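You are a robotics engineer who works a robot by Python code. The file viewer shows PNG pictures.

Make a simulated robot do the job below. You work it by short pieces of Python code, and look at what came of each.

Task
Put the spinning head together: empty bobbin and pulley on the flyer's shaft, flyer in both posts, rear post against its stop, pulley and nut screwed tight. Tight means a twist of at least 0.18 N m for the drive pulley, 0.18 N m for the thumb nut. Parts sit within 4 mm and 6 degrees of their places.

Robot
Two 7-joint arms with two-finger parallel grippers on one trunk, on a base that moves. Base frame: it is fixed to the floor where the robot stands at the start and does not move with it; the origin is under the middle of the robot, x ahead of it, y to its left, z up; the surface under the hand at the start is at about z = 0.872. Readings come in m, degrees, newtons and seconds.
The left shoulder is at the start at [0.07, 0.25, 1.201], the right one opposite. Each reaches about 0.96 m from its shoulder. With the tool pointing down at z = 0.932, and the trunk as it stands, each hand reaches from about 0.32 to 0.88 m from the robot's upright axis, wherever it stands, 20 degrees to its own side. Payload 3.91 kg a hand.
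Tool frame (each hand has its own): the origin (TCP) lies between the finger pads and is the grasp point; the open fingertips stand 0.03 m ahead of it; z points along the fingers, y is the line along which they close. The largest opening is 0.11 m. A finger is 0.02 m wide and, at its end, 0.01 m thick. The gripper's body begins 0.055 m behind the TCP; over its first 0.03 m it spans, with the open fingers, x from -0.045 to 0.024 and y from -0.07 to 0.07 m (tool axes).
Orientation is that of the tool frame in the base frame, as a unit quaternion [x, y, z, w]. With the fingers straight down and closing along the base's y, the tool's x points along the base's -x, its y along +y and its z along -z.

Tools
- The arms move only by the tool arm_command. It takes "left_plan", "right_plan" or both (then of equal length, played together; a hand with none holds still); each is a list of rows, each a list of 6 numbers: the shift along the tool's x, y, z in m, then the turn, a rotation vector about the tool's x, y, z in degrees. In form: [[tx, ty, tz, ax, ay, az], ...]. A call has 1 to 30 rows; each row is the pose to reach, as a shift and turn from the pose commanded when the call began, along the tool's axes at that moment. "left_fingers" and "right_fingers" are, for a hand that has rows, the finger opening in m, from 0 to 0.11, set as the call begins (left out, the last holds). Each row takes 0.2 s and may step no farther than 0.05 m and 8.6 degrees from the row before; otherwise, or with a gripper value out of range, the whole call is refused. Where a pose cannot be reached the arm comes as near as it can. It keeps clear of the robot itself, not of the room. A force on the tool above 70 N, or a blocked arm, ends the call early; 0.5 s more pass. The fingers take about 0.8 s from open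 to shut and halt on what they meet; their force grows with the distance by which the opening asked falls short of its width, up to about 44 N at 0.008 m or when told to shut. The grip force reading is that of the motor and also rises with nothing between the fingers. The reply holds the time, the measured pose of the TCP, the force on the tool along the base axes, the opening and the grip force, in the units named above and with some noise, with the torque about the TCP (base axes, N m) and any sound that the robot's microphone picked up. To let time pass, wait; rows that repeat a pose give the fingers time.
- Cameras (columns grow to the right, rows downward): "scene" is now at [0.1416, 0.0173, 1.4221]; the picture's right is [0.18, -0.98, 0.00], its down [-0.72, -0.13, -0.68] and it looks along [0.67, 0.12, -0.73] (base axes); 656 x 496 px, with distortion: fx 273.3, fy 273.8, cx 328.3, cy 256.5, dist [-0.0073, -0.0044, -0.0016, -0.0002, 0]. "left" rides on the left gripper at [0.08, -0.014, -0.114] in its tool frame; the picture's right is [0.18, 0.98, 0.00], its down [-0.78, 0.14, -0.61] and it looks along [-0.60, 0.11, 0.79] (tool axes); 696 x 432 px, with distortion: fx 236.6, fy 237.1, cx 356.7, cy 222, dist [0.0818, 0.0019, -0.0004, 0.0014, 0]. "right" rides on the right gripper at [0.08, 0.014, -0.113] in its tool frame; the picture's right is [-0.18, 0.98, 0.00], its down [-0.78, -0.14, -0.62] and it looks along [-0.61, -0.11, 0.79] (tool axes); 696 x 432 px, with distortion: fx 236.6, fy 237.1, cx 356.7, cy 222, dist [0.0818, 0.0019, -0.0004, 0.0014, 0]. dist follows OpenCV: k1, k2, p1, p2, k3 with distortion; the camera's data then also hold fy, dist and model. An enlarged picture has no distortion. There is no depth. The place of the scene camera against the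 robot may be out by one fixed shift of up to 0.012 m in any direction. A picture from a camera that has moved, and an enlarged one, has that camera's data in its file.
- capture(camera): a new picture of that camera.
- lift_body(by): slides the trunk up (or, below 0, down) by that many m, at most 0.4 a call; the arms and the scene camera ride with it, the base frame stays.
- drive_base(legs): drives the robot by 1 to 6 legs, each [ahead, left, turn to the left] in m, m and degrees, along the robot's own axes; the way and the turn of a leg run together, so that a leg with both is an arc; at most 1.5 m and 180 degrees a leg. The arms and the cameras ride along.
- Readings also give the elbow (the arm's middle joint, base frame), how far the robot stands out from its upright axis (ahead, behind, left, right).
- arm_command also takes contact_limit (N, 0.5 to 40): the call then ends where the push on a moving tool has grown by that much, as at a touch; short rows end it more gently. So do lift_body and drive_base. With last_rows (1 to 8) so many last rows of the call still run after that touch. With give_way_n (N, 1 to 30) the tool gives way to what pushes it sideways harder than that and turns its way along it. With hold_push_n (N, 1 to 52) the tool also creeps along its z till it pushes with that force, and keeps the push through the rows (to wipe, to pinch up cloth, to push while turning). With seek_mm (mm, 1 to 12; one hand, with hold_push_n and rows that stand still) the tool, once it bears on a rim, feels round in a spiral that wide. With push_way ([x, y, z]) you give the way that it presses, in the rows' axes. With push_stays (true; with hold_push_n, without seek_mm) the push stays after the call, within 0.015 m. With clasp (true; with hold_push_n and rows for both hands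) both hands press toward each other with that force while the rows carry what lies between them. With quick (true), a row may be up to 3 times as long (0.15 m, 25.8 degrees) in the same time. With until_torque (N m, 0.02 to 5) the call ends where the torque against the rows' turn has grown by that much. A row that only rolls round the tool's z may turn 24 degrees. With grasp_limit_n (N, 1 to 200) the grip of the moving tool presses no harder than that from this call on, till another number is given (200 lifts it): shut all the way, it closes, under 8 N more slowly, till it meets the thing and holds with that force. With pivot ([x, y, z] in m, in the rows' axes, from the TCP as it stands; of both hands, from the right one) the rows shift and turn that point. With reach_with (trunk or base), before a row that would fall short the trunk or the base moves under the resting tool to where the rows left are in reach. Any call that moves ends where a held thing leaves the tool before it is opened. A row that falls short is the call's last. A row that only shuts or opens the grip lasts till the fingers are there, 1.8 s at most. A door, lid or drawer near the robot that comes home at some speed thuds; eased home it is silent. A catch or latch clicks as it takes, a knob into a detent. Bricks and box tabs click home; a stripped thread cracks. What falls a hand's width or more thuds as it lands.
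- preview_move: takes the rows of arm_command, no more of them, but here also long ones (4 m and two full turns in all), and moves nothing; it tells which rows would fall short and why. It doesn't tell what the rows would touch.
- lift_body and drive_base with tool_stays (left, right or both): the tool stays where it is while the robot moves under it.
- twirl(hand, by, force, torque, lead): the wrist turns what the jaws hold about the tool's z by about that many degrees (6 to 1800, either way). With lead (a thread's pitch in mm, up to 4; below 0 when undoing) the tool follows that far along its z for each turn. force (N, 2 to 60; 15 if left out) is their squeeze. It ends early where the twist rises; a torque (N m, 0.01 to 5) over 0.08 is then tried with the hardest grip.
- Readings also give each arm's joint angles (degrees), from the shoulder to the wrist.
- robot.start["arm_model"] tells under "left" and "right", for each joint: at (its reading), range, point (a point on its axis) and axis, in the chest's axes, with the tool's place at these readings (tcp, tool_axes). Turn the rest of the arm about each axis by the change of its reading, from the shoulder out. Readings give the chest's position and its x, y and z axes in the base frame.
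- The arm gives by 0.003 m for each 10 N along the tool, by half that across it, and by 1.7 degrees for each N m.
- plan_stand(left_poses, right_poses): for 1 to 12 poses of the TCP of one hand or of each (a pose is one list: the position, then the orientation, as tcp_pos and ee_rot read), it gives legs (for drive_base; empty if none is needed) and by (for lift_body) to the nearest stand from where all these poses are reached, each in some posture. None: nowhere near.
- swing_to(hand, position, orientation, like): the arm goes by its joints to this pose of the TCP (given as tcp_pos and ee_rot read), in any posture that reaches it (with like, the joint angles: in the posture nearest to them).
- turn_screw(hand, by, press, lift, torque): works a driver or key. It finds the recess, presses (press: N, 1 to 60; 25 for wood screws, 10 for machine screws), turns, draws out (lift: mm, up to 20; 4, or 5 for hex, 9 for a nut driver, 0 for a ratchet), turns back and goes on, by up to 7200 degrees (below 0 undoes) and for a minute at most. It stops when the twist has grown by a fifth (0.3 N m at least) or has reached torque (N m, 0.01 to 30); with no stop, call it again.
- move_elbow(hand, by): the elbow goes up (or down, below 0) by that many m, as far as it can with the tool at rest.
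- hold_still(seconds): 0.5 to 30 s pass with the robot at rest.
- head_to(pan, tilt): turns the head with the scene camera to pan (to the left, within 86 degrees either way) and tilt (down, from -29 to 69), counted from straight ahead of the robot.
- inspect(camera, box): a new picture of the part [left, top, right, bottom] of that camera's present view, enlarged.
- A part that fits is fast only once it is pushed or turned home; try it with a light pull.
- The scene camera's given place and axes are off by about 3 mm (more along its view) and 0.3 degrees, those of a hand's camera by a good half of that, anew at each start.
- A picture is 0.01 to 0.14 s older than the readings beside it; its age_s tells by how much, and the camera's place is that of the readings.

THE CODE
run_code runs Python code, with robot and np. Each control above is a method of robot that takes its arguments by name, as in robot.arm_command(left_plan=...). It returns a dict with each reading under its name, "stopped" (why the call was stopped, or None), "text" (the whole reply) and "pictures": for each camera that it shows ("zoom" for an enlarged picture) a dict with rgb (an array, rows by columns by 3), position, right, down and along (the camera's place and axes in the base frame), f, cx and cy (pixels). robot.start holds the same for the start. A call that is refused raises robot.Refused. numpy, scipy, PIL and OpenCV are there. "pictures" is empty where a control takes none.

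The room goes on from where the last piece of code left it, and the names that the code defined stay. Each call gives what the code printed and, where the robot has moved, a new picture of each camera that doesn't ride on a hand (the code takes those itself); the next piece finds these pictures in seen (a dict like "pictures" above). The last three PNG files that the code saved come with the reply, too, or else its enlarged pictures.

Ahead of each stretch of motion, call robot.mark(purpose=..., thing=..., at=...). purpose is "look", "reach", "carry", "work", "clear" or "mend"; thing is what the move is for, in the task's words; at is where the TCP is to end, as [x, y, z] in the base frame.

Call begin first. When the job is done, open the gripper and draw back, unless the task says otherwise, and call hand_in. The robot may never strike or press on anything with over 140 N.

Request:
begin()

```text
The code runs in /workdir/runs/start0.
time: 0.0
left_tcp_pos: [0.4558, 0.3449, 1.1649]
left_ee_rot: [0.0, 1.0, 0.0, 0.0]
left_wrist_force: [0.7, 0.2, -0.1]
left_torque: [-0.03, 0.04, -0.03]
left_finger_gap: 0.1101
left_gripper_force: 0.1
left_joint angles: [84.9, 66.1, -57.2, 119.9, 102.9, -115.2, 56.0]
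left_elbow: [0.2466, 0.609, 1.1953]
right_tcp_pos: [0.5285, -0.1031, 1.2062]
right_ee_rot: [0.0, 1.0, -0.001, -0.001]
right_wrist_force: [0.2, -0.1, -0.3]
right_torque: [0.01, -0.03, -0.02]
right_finger_gap: 0.11
right_gripper_force: 0.0
right_joint angles: [94.5, 28.2, -65.3, 102.0, -79.8, 115.2, -103.1]
right_elbow: [0.4309, -0.4221, 1.2384]
trunk travel left (down, up): [-0.636, 0.304]
robot x, y, heading: [-0.0005, 0.0026, 0.0]
stands out: [0.576, 0.29, 0.692, 0.501]
chest position: [0.0042, 0.001, 1.2005]
chest axes: [[1.0, 0.0, -0.0037], [0.0, 1.0, -0.0009], [0.0037, 0.0009, 1.0]]
head pan, tilt: [10.5, 47.1]
at 0 s; pictures: scene
```

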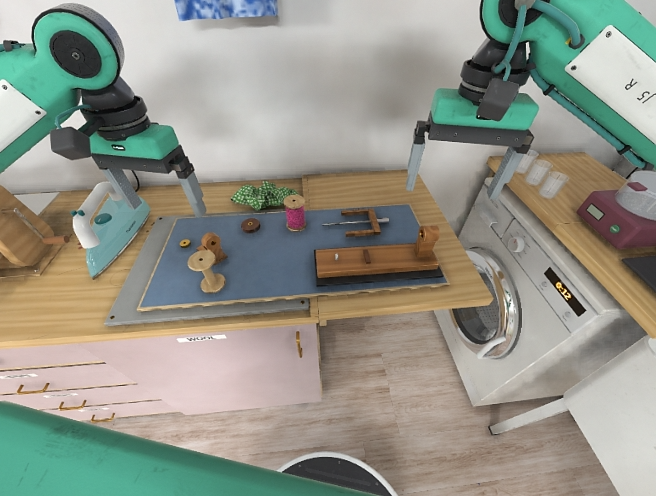

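```python
print(robot.start.keys())
print(robot.start['arm_model'])
p=robot.start['pictures']['scene']
print({k:v for k,v in p.items() if k!='rgb'})
z1=robot.inspect(camera='scene',box=[300,190,460,310])
z2=robot.inspect(camera='scene',box=[160,190,320,310])
print(z1['text'])
print({k:v for k,v in z1['pictures']['zoom'].items() if k!='rgb'}, z1['pictures']['zoom']['rgb'].shape)
```

```text
dict_keys(['stopped', 'text', 'time', 'left_tcp_pos', 'left_ee_rot', 'left_wrist_force', 'left_torque', 'left_finger_gap', 'left_gripper_force', 'left_joint angles', 'left_elbow', 'right_tcp_pos', 'right_ee_rot', 'right_wrist_force', 'right_torque', 'right_finger_gap', 'right_gripper_force', 'right_joint angles', 'right_elbow', 'trunk travel left (down, up)', 'robot x, y, heading', 'stands out', 'chest position', 'chest axes', 'head pan, tilt', 'pictures', 'arm_model'])
{'left': {'at': [84.91, 66.13, -57.18, 119.88, 102.89, -115.17, 55.97], 'range': [[-66.0, 170.0], [-23.0, 147.0], [-147.0, 147.0], [2.0, 144.0], [-164.0, 164.0], [-115.0, 115.0], [-172.0, 172.0]], 'point': [[0.0656, 0.1733, 0.0007], [0.0656, 0.2489, 0.0008], [0.114, 0.3586, -0.0032], [0.2431, 0.6079, -0.0031], [0.3177, 0.5314, 0.0517], [0.4443, 0.3426, 0.1594], [0.4447, 0.3426, 0.1044]], 'axis': [[0.0, -1.0, -0.0009], [0.0851, -0.0009, 0.9964], [-0.4031, -0.9145, 0.0336], [0.4224, -0.2185, -0.8797], [-0.5031, 0.7508, -0.428], [-0.8292, -0.559, -0.0058], [-0.0065, -0.0007, 1.0]], 'slides': [False, False, False, False, False, False, False], 'tcp': [0.4455, 0.3427, -0.0306], 'tool_axes': [[-1.0, 0.0009, -0.0065], [0.0009, 1.0, 0.0007], [0.0065, 0.0007, -1.0]]}, 'right': {'at': [94.55, 28.23, -65.28, 102.0, -79.84, 115.21, -103.11], 'range': [[-66.0, 170.0], [-23.0, 147.0], [-147.0, 147.0], [2.0, 144.0], [-164.0, 164.0], [-115.0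, 115.0], [-172.0, 172.0]], 'point': [[0.0656, -0.1755, 0.0004], [0.0656, -0.2511, 0.0003], [0.171, -0.3079, 0.0091], [0.4247, -0.4243, 0.0385], [0.4674, -0.326, 0.0924], [0.5183, -0.1044, 0.2002], [0.5187, -0.1043, 0.1452]], 'axis': [[0.0, -1.0, -0.0009], [0.083, 0.0009, -0.9966], [0.878, -0.473, 0.0726], [-0.2724, -0.3692, 0.8885], [0.2023, 0.8808, 0.4281], [-0.974, 0.2266, -0.006], [0.0064, 0.0009, -1.0]], 'slides': [False, False, False, False, False, False, False], 'tcp': [0.5196, -0.1042, 0.0102], 'tool_axes': [[-1.0, -0.0002, -0.0064], [-0.0002, 1.0, 0.0009], [0.0064, 0.0009, -1.0]]}}
{'position': array([0.1416, 0.0173, 1.4221]), 'right': array([ 1.821e-01, -9.833e-01,  3.000e-04]), 'down': array([-0.7223, -0.134 , -0.6785]), 'along': array([ 0.6672,  0.1234, -0.7346]), 'f': 273.3, 'cx': 328.3, 'cy': 256.5, 'fy': 273.8, 'dist': array([-0.0073, -0.0044, -0.0016, -0.0002,  0.    ]), 'model': 'radial', 'age_s': 0.038}
4.09 times; it has an f, cx and cy of its own
{'position': array([0.1416, 0.0173, 1.4221]), 'right': array([ 1.821e-01, -9.833e-01,  3.000e-04]), 'down': array([-0.7223, -0.134 , -0.6785]), 'along': array([ 0.6672,  0.1234, -0.7346]), 'f': 1117.5, 'cx': 115.6, 'cy': 276.8, 'age_s': 0.038} (502, 656, 3)
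at 0 s; pictures: 002_zoom.png, 003_zoom.png
```

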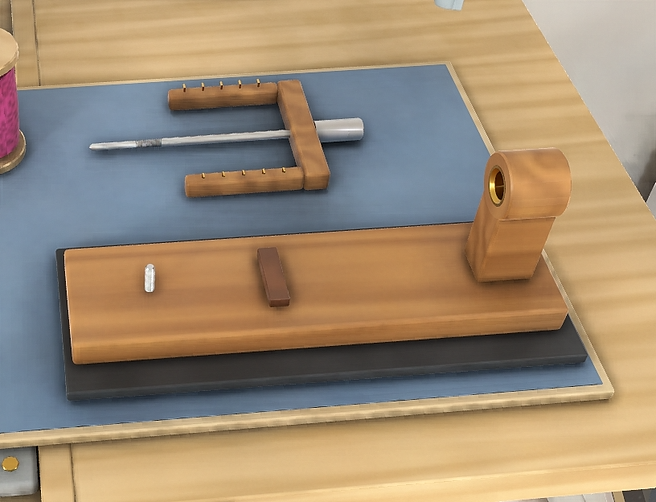

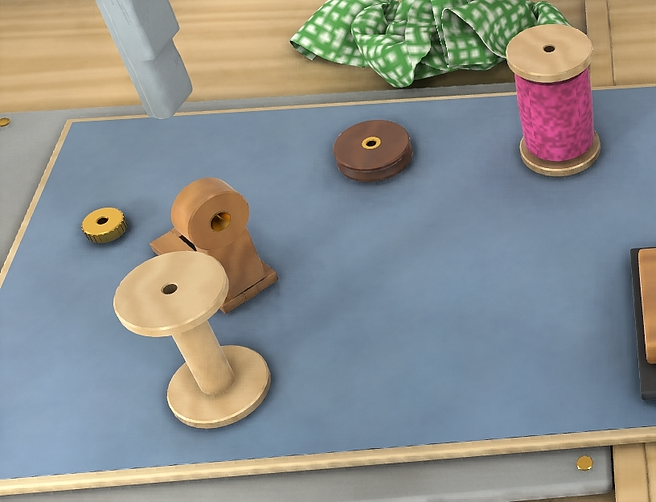

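```python
from PIL import Image
import cv2
def save(p,name,scale=1):
    im=Image.fromarray(p['rgb'] if isinstance(p,dict) else p)
    if scale!=1: im=im.resize((int(im.width*scale),int(im.height*scale)),Image.LANCZOS)
    im.save(name)
L0=robot.capture(camera='left')['pictures']['left']
R0=robot.capture(camera='right')['pictures']['right']
save(L0,'a.png',1.5);save(R0,'b.png',1.5)
print({k:v for k,v in L0.items() if k!='rgb'})
print({k:v for k,v in R0.items() if k!='rgb'})
```

```text
{'position': array([0.3743, 0.3306, 1.2782]), 'right': array([-0.1775,  0.9841, -0.0015]), 'down': array([0.7773, 0.141 , 0.6132]), 'along': array([ 0.6037,  0.1076, -0.79  ]), 'f': 236.6, 'cx': 356.7, 'cy': 222.0, 'fy': 237.1, 'dist': array([ 0.0818,  0.0019, -0.0004,  0.0014,  0.    ]), 'model': 'radial', 'age_s': 0.027}
{'position': array([ 0.4498, -0.0872,  1.3208]), 'right': array([ 0.1787,  0.9839, -0.0028]), 'down': array([ 0.7763, -0.1392,  0.6148]), 'along': array([ 0.6045, -0.1121, -0.7887]), 'f': 236.6, 'cx': 356.7, 'cy': 222.0, 'fy': 237.1, 'dist': array([ 0.0818,  0.0019, -0.0004,  0.0014,  0.    ]), 'model': 'radial', 'age_s': 0.023}
at 0 s; pictures: a.png, b.png
```

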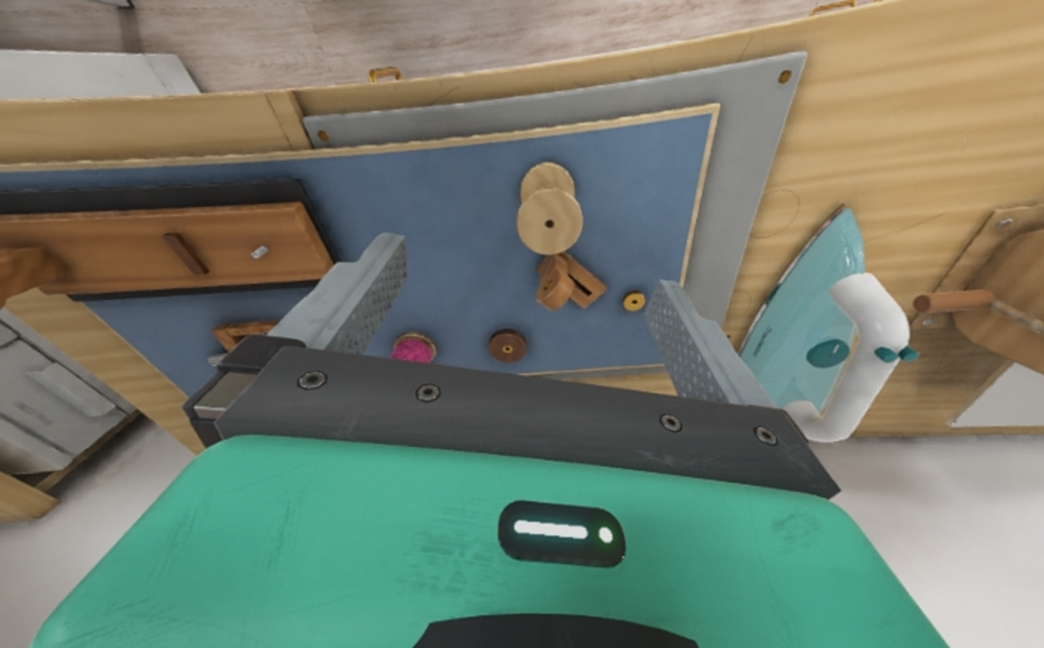

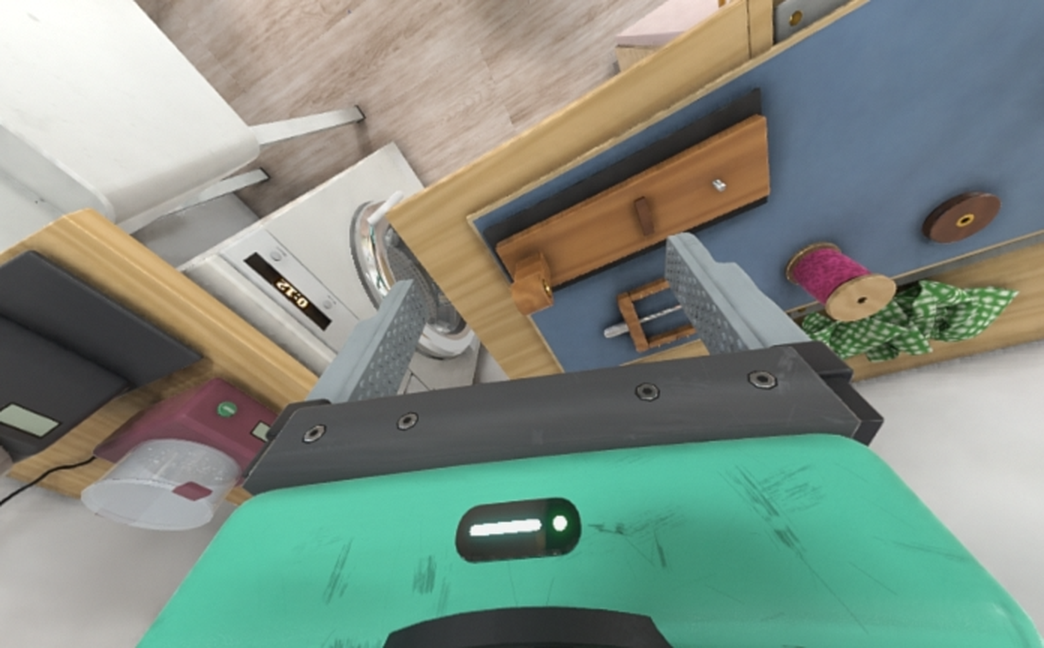

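```python
Z={}
def zoom(name,cam,box,scale=1.5):
    p=robot.inspect(camera=cam,box=box)['pictures']['zoom']
    Z[name]=p
    save(p,name+'.png',scale)
    return p
zoom('s_flyer','scene',[315,195,395,255]);zoom('s_post','scene',[170,222,240,275]);zoom('s_fpost','scene',[395,215,465,268])
```

```text
at 0 s; pictures: s_flyer.png, s_post.png, s_fpost.png
```

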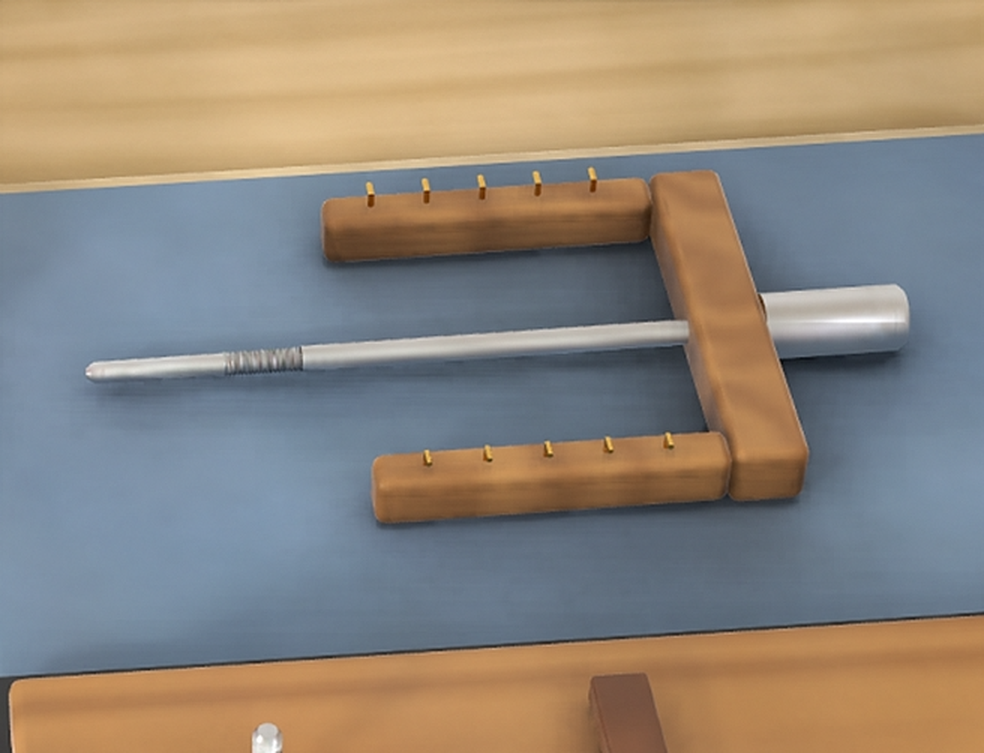

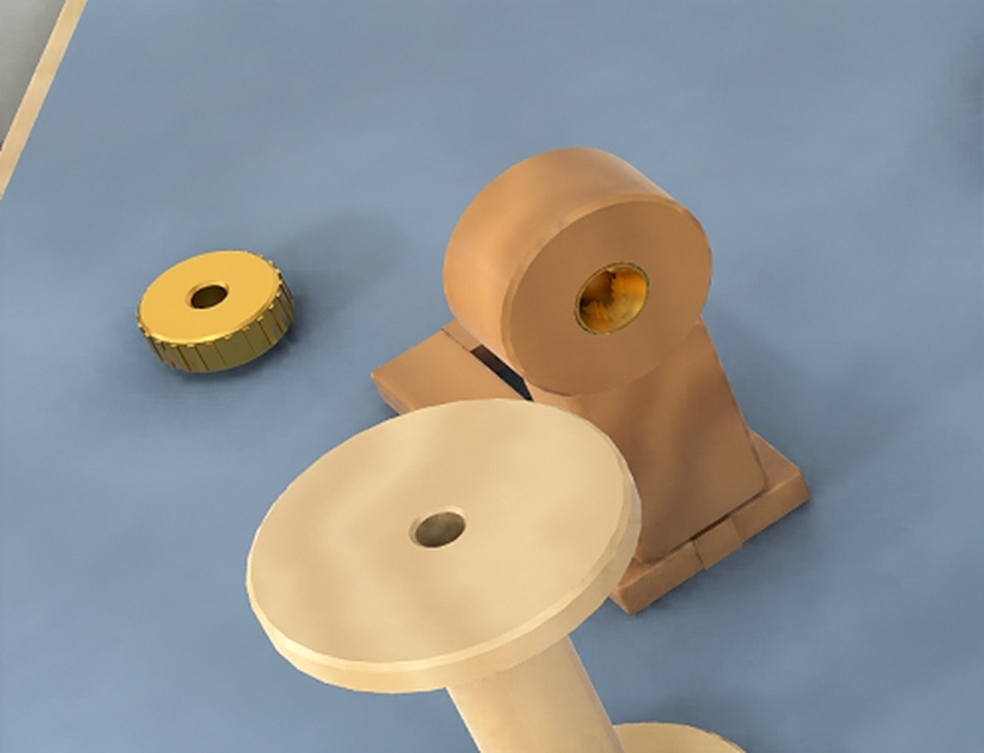

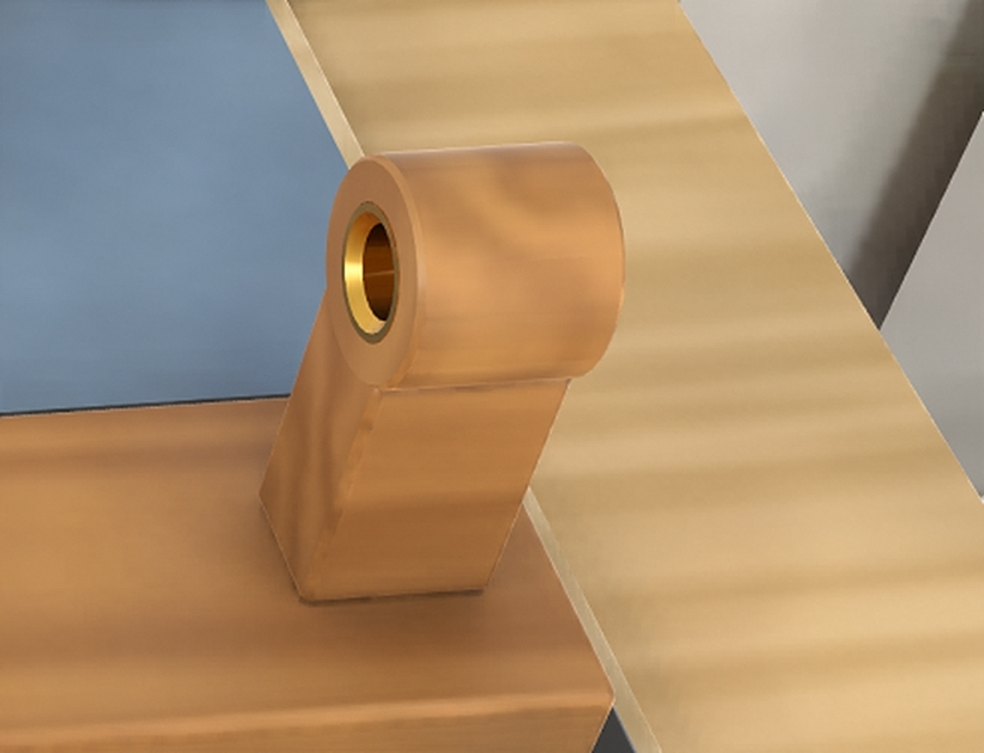

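```python
zoom('l_post','left',[340,155,440,217]);zoom('l_bob','left',[300,100,430,181]);zoom('r_base','right',[320,65,520,240])
```

```text
at 0 s; pictures: l_post.png, l_bob.png, r_base.png
```

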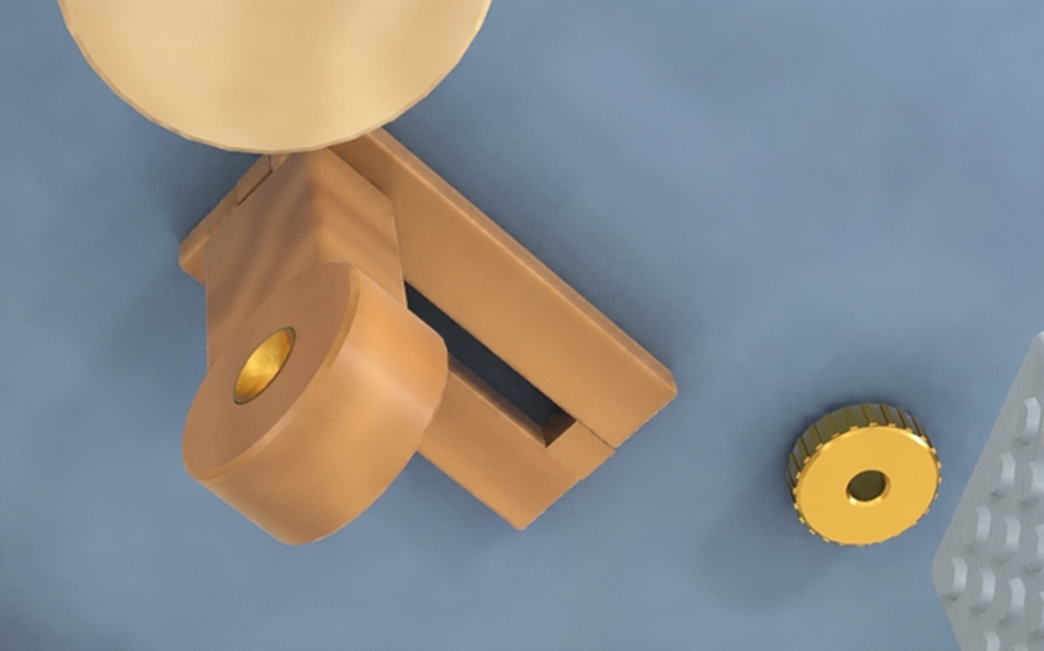

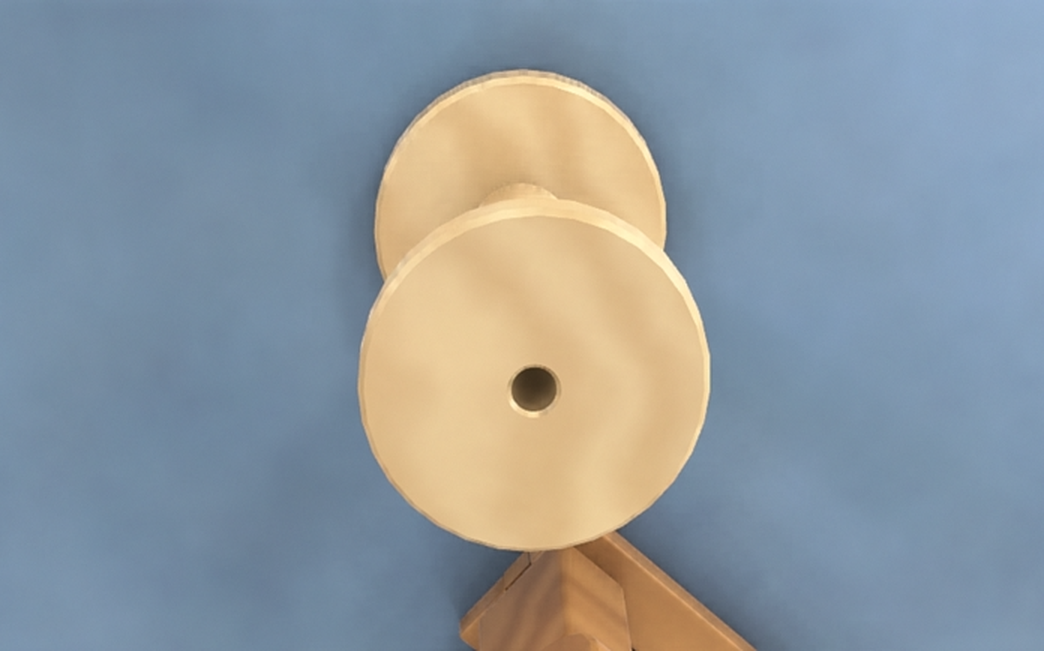

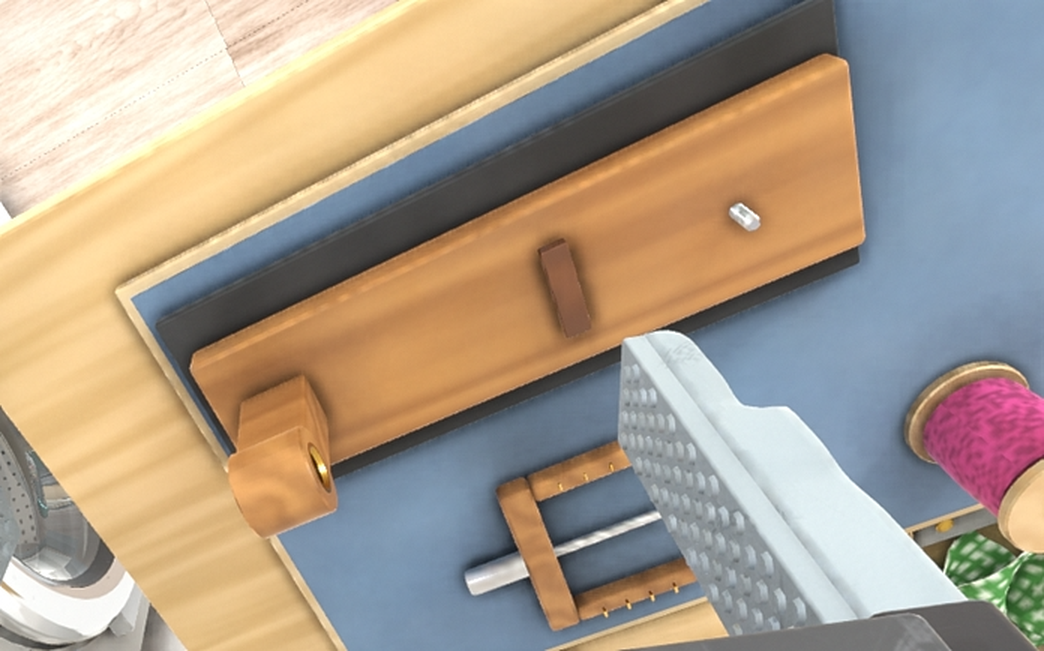

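```python
zoom('s_pul','scene',[230,205,275,240]);zoom('s_stud','scene',[305,235,385,295]);zoom('l_pul','left',[310,210,370,250])
```

```text
at 0 s; pictures: s_pul.png, s_stud.png, l_pul.png
```

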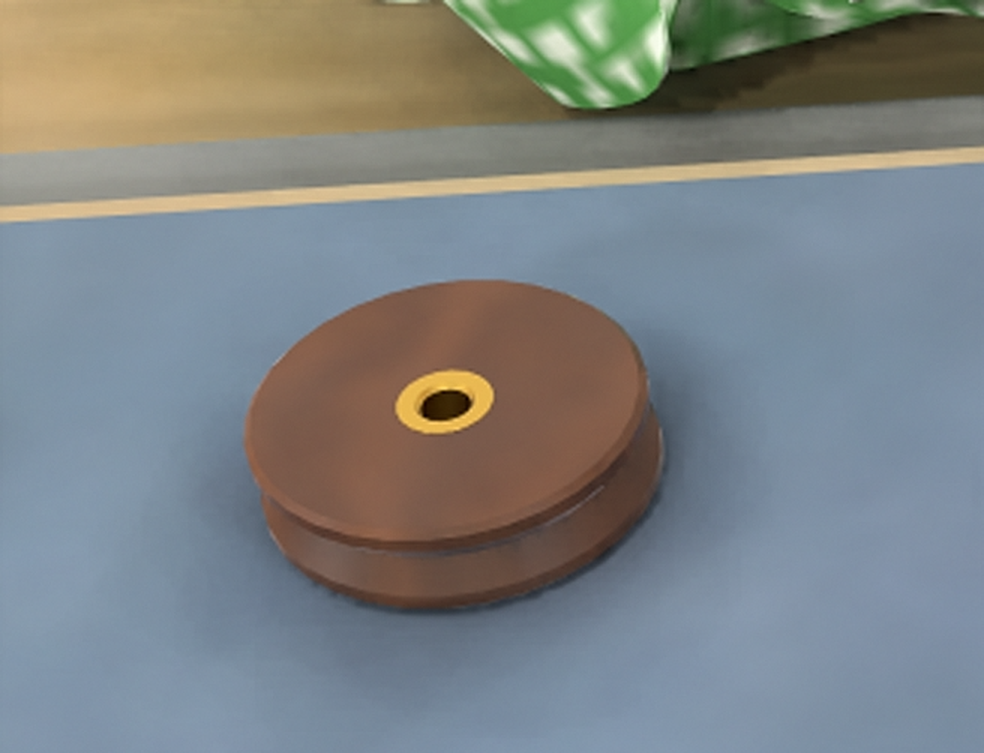

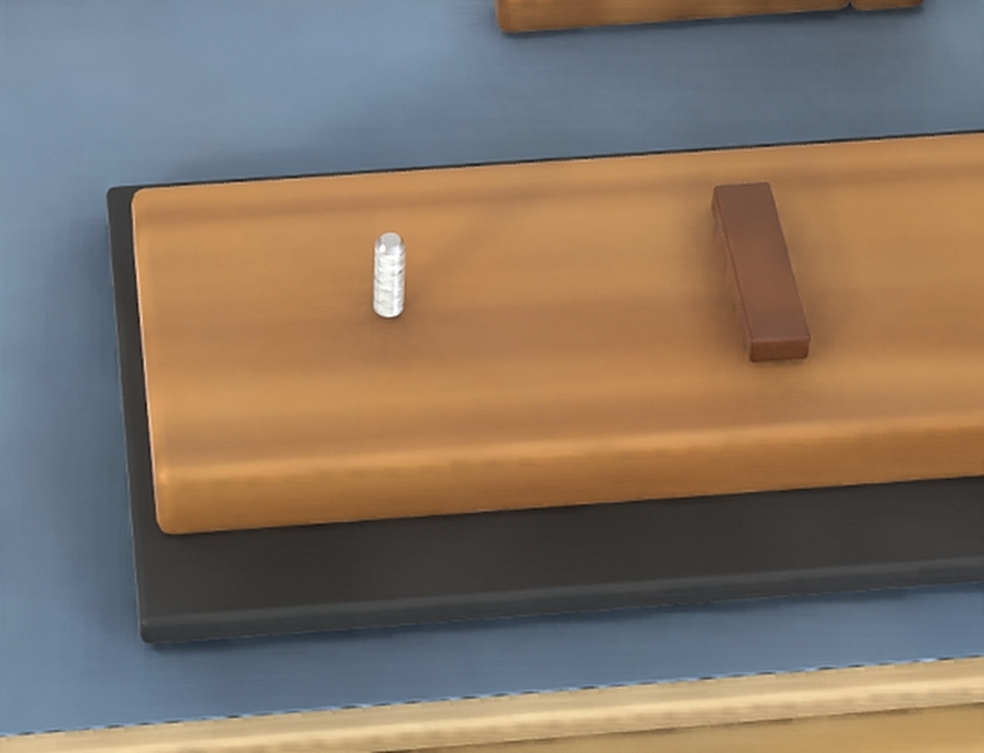

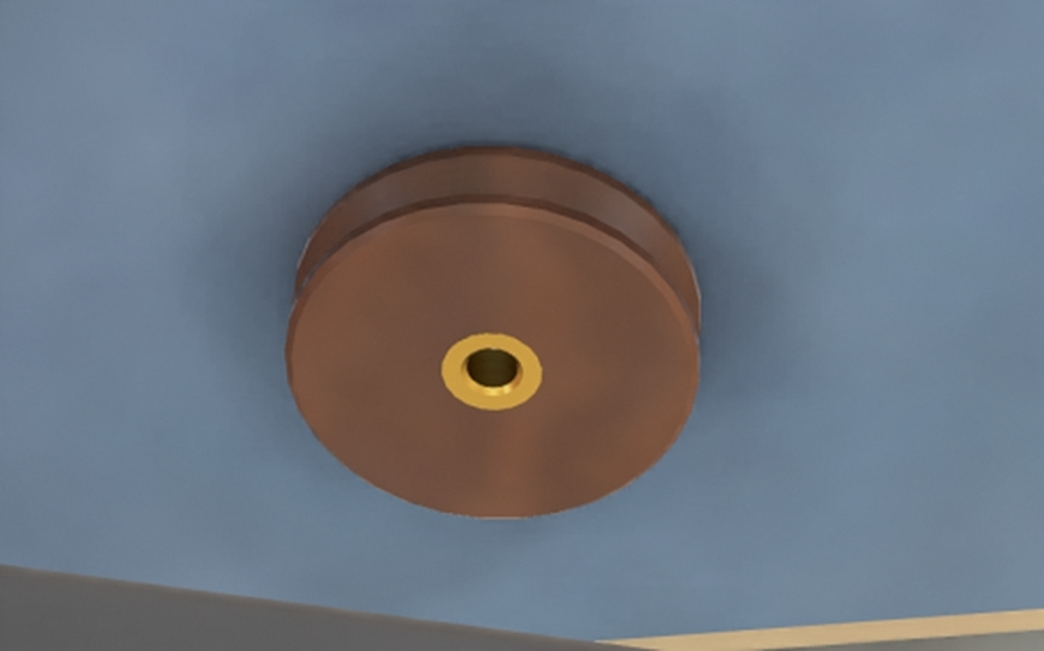

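```python
zoom('l_stud','left',[90,115,230,202]);zoom('r_pul','right',[600,115,680,175]);zoom('s_bob','scene',[170,243,245,300])
```

```text
at 0 s; pictures: l_stud.png, r_pul.png, s_bob.png
```

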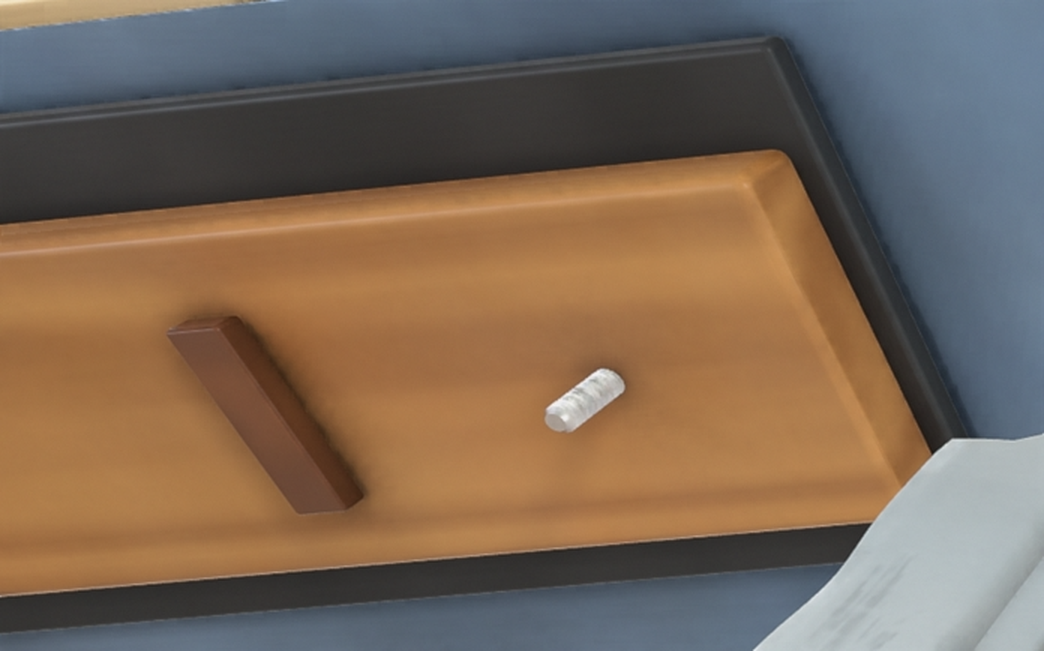

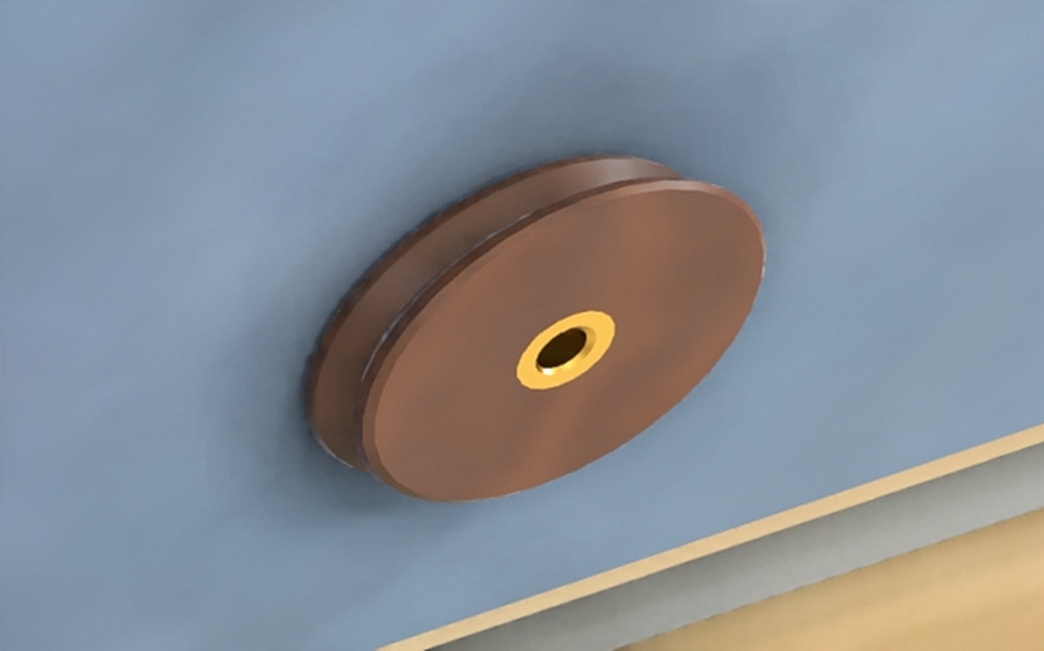

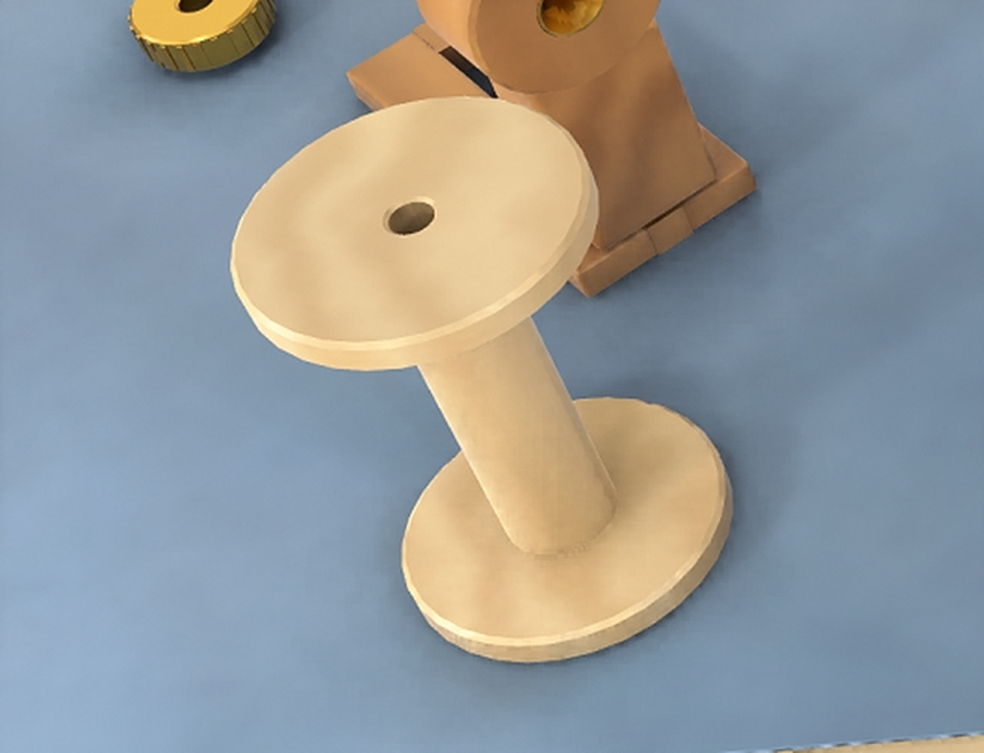

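```python
from scipy.spatial.transform import Rotation as Rot, Slerp
from scipy.optimize import least_squares
np.set_printoptions(precision=4,suppress=True,linewidth=160)
def ray(p,u,v,s=1.5):
    if isinstance(p,str): p=Z[p]
    u=(u+.5)/s-.5; v=(v+.5)/s-.5
    x=(u-p['cx'])/p['f']; y=(v-p['cy'])/p.get('fy',p['f'])
    if 'dist' in p:
        x,y=cv2.undistortPoints(np.array([[[x,y]]],float),np.eye(3),np.array(p['dist']))[0,0]
    d=np.array(p['along'])+x*np.array(p['right'])+y*np.array(p['down'])
    return np.array(p['position']),d/np.linalg.norm(d)
def tri(*obs):
    A=np.zeros((3,3));b=np.zeros(3);rs=[ray(*o) for o in obs]
    for o,d in rs:
        M=np.eye(3)-np.outer(d,d);A+=M;b+=M@o
    X=np.linalg.solve(A,b)
    return X,np.array([1000*np.linalg.norm(np.cross(X-o,d)) for o,d in rs])
def onz(p,u,v,z,s=1.5):
    o,d=ray(p,u,v,s);return o+d*(z-o[2])/d[2]
def proj(p,X,s=1.5):
    if isinstance(p,str): p=Z[p]
    X=np.atleast_2d(X)-p['position']
    x=X@p['right']/(X@p['along']);y=X@p['down']/(X@p['along'])
    if 'dist' in p:
        k1,k2,p1,p2,k3=p['dist'];r2=x*x+y*y;k=1+k1*r2+k2*r2**2+k3*r2**3
        x,y=x*k+2*p1*x*y+p2*(r2+2*x*x),y*k+p1*(r2+2*y*y)+2*p2*x*y
    return (np.stack([x*p['f']+p['cx'],y*p.get('fy',p['f'])+p['cy']],1)+.5)*s-.5
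print('pul',tri(('l_pul',492,371),('r_pul',566,350)),tri(('l_pul',492,371),('r_pul',566,350),('s_pul',444,402)))
print('stud top',tri(('l_stud',556,421),('r_base',752,224)),tri(('l_stud',556,421),('r_base',752,224),('s_stud',390,240)))
print('stud base',tri(('l_stud',609,383),('r_base',738,211)),tri(('l_stud',609,383),('r_base',738,211),('s_stud',389,307)))
print('bob top',tri(('l_bob',534,391),('s_post',438,527)))
print('nut top',tri(('l_post',868,486),('s_post',208,295)))
print('rear hole',tri(('l_post',264,366),('s_post',612,298)))
print('front hole',tri(('r_base',320,465),('s_fpost',371,272)))
zoom('r_fpost','right',[335,150,385,215]);zoom('r_flyer','right',[395,175,475,245]);zoom('r_stud','right',[410,100,510,165])
```

```text
pul (array([0.7014, 0.3494, 0.8979]), array([1.0409, 1.0409])) (array([0.7008, 0.3503, 0.8995]), array([1.9777, 1.5986, 2.7189]))
stud top (array([0.5949, 0.0782, 0.933 ]), array([1.3097, 1.3097])) (array([0.5948, 0.0791, 0.9345]), array([2.0627, 1.3607, 1.9034]))
stud base (array([0.5946, 0.0791, 0.9154]), array([1.4955, 1.4955])) (array([0.5946, 0.0795, 0.9161]), array([1.8124, 1.2959, 0.8118]))
bob top (array([0.4839, 0.3626, 0.9808]), array([0.4037, 0.4037]))
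nut top (array([0.5876, 0.4924, 0.9083]), array([0.4229, 0.4229]))
rear hole (array([0.554 , 0.3755, 0.9602]), array([0.1026, 0.1026]))
front hole (array([ 0.6451, -0.1111,  0.9885]), array([0.1547, 0.1547]))
at 0 s; pictures: r_fpost.png, r_flyer.png, r_stud.png
```

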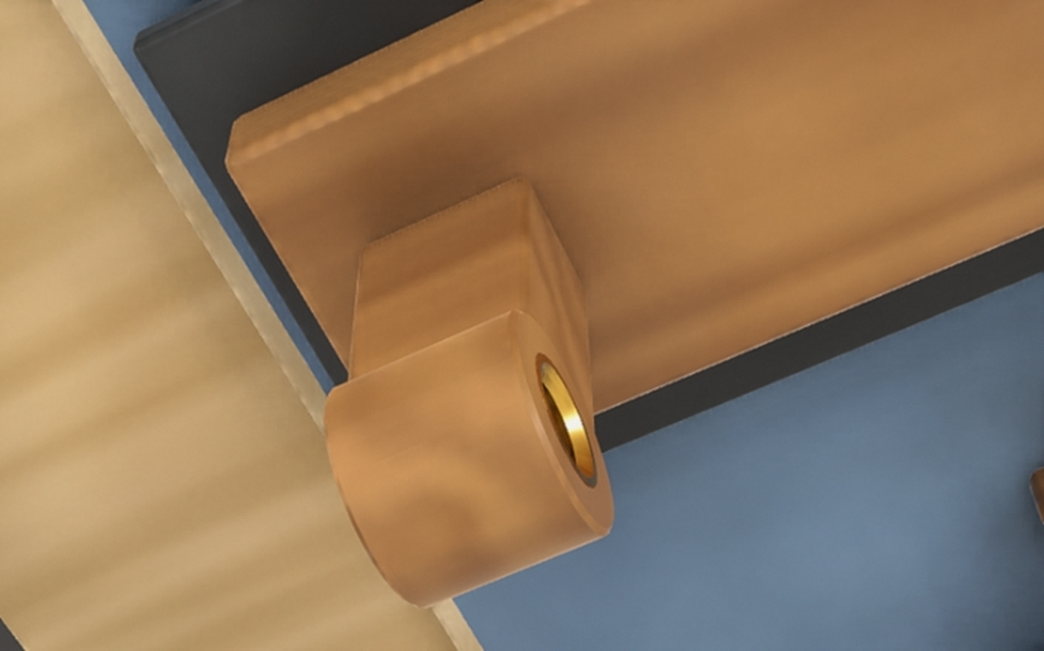

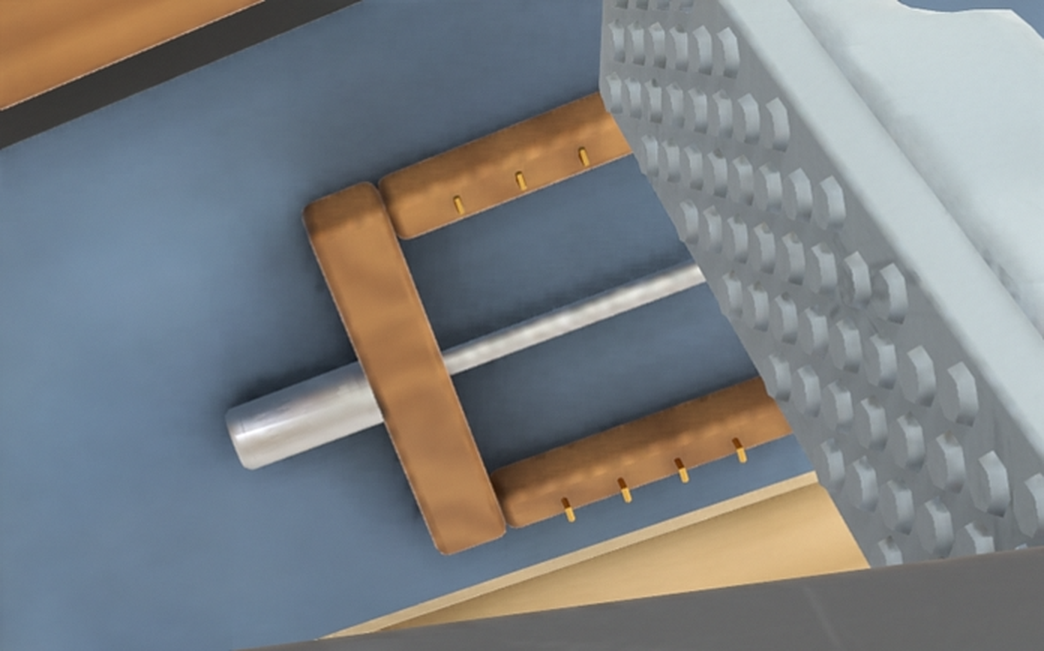

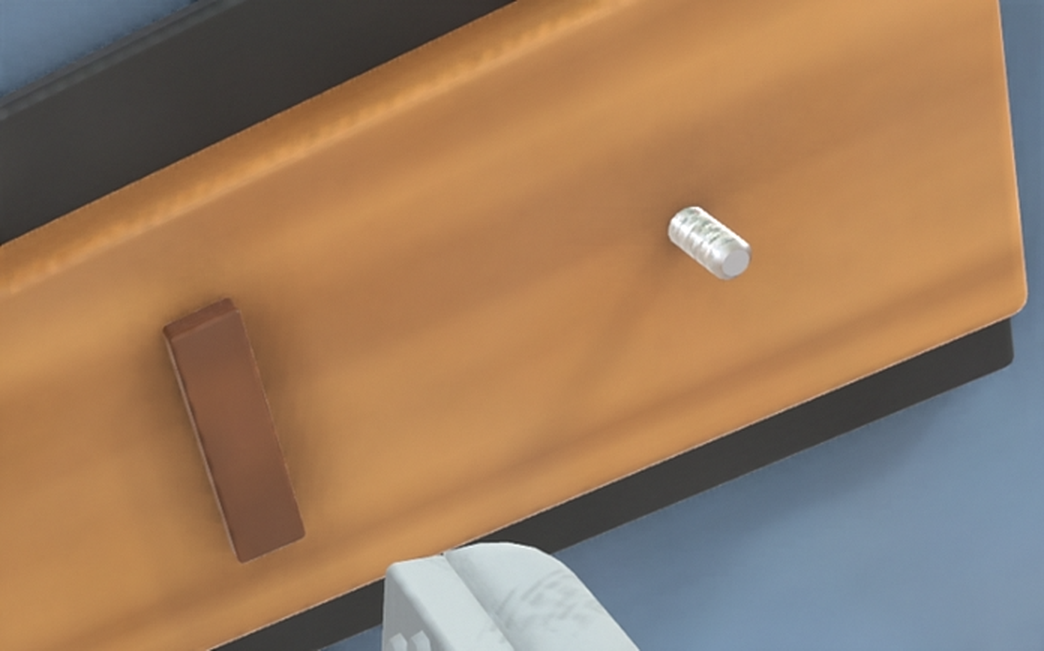

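```python
OBS={
'pul':[('l_pul',492,371),('r_pul',566,350),('s_pul',444,402)],
'stud':[('l_stud',556,421),('r_stud',736,263),('s_stud',390,240)],
'st_nr':[('l_stud',168,334),('r_stud',166,339),('s_stud',809,341)],
'st_nl':[('l_stud',221,329),('r_stud',237,311),('s_stud',751,344)],
'st_fr':[('l_stud',298,514),('r_stud',241,562),('s_stud',769,183)],
'st_fl':[('l_stud',346,510),('r_stud',304,537),('s_stud',714,185)],
'bob':[('l_bob',534,391),('s_post',438,527)],
'nut':[('l_post',868,486),('s_post',208,295)],
'rhole':[('l_post',264,366),('s_post',612,298)],
'fhole':[('r_fpost',567,420),('s_fpost',371,272)],
'hn1':[('r_flyer',461,211),('s_flyer',668,435)],
'hn3':[('r_flyer',586,163),('s_flyer',547,443)],
'hf1':[('r_flyer',571,518),('s_flyer',591,170)],
'hf4':[('r_flyer',742,459),('s_flyer',426,181)],
}
def ba(OBS):
    names=list(OBS)
    X0=np.array([tri(*OBS[n])[0] for n in names])
    sig={'s':(0.007,0.3),'l':(0.0017,0.17),'r':(0.0017,0.17)}
    def res(x):
        r=[];C={c:x[6*i:6*i+6] for i,c in enumerate('slr')}
        for c in 'slr': r+=list(C[c][:3]/sig[c][0])+list(np.degrees(C[c][3:])/sig[c][1])
        X=x[18:].reshape(-1,3)
        for n,P in zip(names,X):
            for ob in OBS[n]:
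                o,d=ray(*ob);c=C[ob[0][0]]
                o=o+c[:3];d=Rot.from_rotvec(c[3:]).apply(d)
                r+=list(np.cross(P-o,d)/0.0003)
        return np.array(r)
    s=least_squares(res,np.r_[np.zeros(18),X0.ravel()])
    return {c:s.x[6*i:6*i+6] for i,c in enumerate('slr')},dict(zip(names,s.x[18:].reshape(-1,3))),s
C,P,s=ba(OBS)
for c in C: print(c,C[c][:3]*1000,np.degrees(C[c][3:]))
for n in P: print(n,P[n])
print(s.cost)
```

```text
s [ 3.6568 -0.6657 -4.7523] [-0.0058  0.0878 -0.0082]
l [1.1246 0.3851 0.063 ] [-0.0065 -0.0217  0.0887]
r [-1.3403 -0.3458  0.2173] [0.0053 0.0123 0.0028]
pul [0.7011 0.35   0.8981]
stud [0.595  0.0792 0.9337]
st_nr [ 0.5967 -0.0051  0.9195]
st_nl [0.5938 0.0062 0.9196]
st_fr [0.6375 0.0068 0.9206]
st_fl [0.6347 0.0176 0.9206]
bob [0.4883 0.3637 0.9731]
nut [0.5966 0.4986 0.8952]
rhole [0.5602 0.3775 0.9513]
fhole [ 0.6485 -0.112   0.9826]
hn1 [0.7321 0.008  0.903 ]
hn3 [0.7247 0.0349 0.9026]
hf1 [0.8271 0.0348 0.903 ]
hf4 [0.8154 0.0746 0.9029]
4.634883808831752
at 0 s; pictures: none, as the robot has not moved
```

```python
def corr(p,c):
    q=dict(p);R=Rot.from_rotvec(c[3:])
    q['position']=np.array(p['position'])+c[:3]
    for k in('right','down','along'): q[k]=R.apply(p[k])
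    return q
Zraw=dict(Z)
for n in list(Z): Z[n]=corr(Zraw[n],C[n[0]])
def dia(n,a,b,X):
    o,d1=ray(n,*a);_,d2=ray(n,*b);return np.linalg.norm(X-o)*np.linalg.norm(d1-d2)
print('stud base',tri(('l_stud',609,383),('r_stud',687,226),('s_stud',389,307)))
print('stud d',dia('s_stud',(374,280),(405,280),P['stud']))
# rear post foot corners top
a=tri(('l_post',676,393),('s_post',372,376));print('foot rear-left top',a)
b=tri(('l_post',180,262),('s_post',801,470));print('foot front-right top',b)
c=tri(('l_post',181,244),('s_post',809,494));print('foot front-right bottom',c)
zf=a[0][2]
for nm,uv in dict(rl=(676,393),rr=(521,529),fr=(180,262),slot_r1=(577,420),slot_r2=(547,448),slot_f=(406,282)).items(): print(nm,onz('l_post',*uv,zf))
print('fl',onz('s_post',622,590,zf))
print('rear head d',dia('l_post',(190,474),(352,263),P['rhole']), 'cone',dia('l_post',(237,402),(292,328),P['rhole']))
print('nut d',dia('l_post',(794,490),(941,480),P['nut']),dia('l_post',(849,486),(886,486),P['nut']))
print('bob d',dia('l_bob',(359,385),(710,370),P['bob']),dia('l_bob',(511,390),(556,390),P['bob']),dia('l_bob',(507,391),(561,391),P['bob']))
print('pul d',dia('l_pul',(286,355),(700,362),P['pul']),dia('l_pul',(467,368),(518,368),P['pul']),dia('l_pul',(461,371),(524,371),P['pul']))
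print('fhole',dia('r_fpost',(541,353),(594,487),P['fhole']),dia('s_fpost',(376,222),(386,322),P['fhole']),dia('s_fpost',(368,206),(376,336),P['fhole']),'head',dia('r_fpost',(514,311),(606,534),P['fhole']))
print('cross top nr',tri(('r_flyer',308,232),('s_flyer',806,452)),'fr',tri(('r_flyer',442,553),('s_flyer',716,171)),'fl',tri(('r_flyer',504,533),('s_flyer',653,176)))
print('cross bottom nr',tri(('r_flyer',305,207),('s_flyer',800,495)))
print('orifice end',tri(('r_flyer',238,440),('s_flyer',900,317)))
print('fpost base',tri(('r_fpost',522,176),('s_fpost',304,601)),tri(('r_fpost',363,246),('s_fpost',485,590)))
```

```text
stud base (array([0.5951, 0.079 , 0.9143]), array([0.1909, 0.1495, 0.2012]))
stud d 0.006118379807966043
foot rear-left top (array([0.5865, 0.4601, 0.8904]), array([0.3021, 0.3021]))
foot front-right top (array([0.5766, 0.3675, 0.8917]), array([0.2813, 0.2813]))
foot front-right bottom (array([0.5765, 0.3676, 0.8852]), array([0.2351, 0.2351]))
rl [0.5868 0.46   0.8904]
rr [0.6202 0.4403 0.8904]
fr [0.577  0.3677 0.8904]
slot_r1 [0.5954 0.4441 0.8904]
slot_r2 [0.6022 0.4404 0.8904]
slot_f [0.5738 0.4071 0.8904]
fl [0.5439 0.3876 0.8904]
rear head d 0.039596447039529435 cone 0.013738196530101042
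nut d 0.025814996790605654 0.006494181050236112
bob d 0.05688094040306527 0.007330626229198512 0.008797612928573454
pul d 0.05322070098290002 0.0065630818552538765 0.008106967200554916
fhole 0.02334627978541589 0.016770374073046095 0.021733938205172457 head 0.039065067492852344
cross top nr (array([ 0.7339, -0.0243,  0.9006]), array([0.9204, 0.9204])) fr (array([0.835 , 0.0041, 0.9008]), array([0.1637, 0.1637])) fl (array([0.8323, 0.0195, 0.8994]), array([0.0053, 0.0053]))
cross bottom nr (array([ 0.7353, -0.0238,  0.887 ]), array([0.3359, 0.3359]))
orifice end (array([ 0.7951, -0.0436,  0.8941]), array([0.1966, 0.1966]))
fpost base (array([ 0.6365, -0.1166,  0.9147]), array([0.0564, 0.0564])) (array([ 0.6449, -0.1482,  0.915 ]), array([0.1017, 0.1017]))
at 0 s; pictures: none, as the robot has not moved
```

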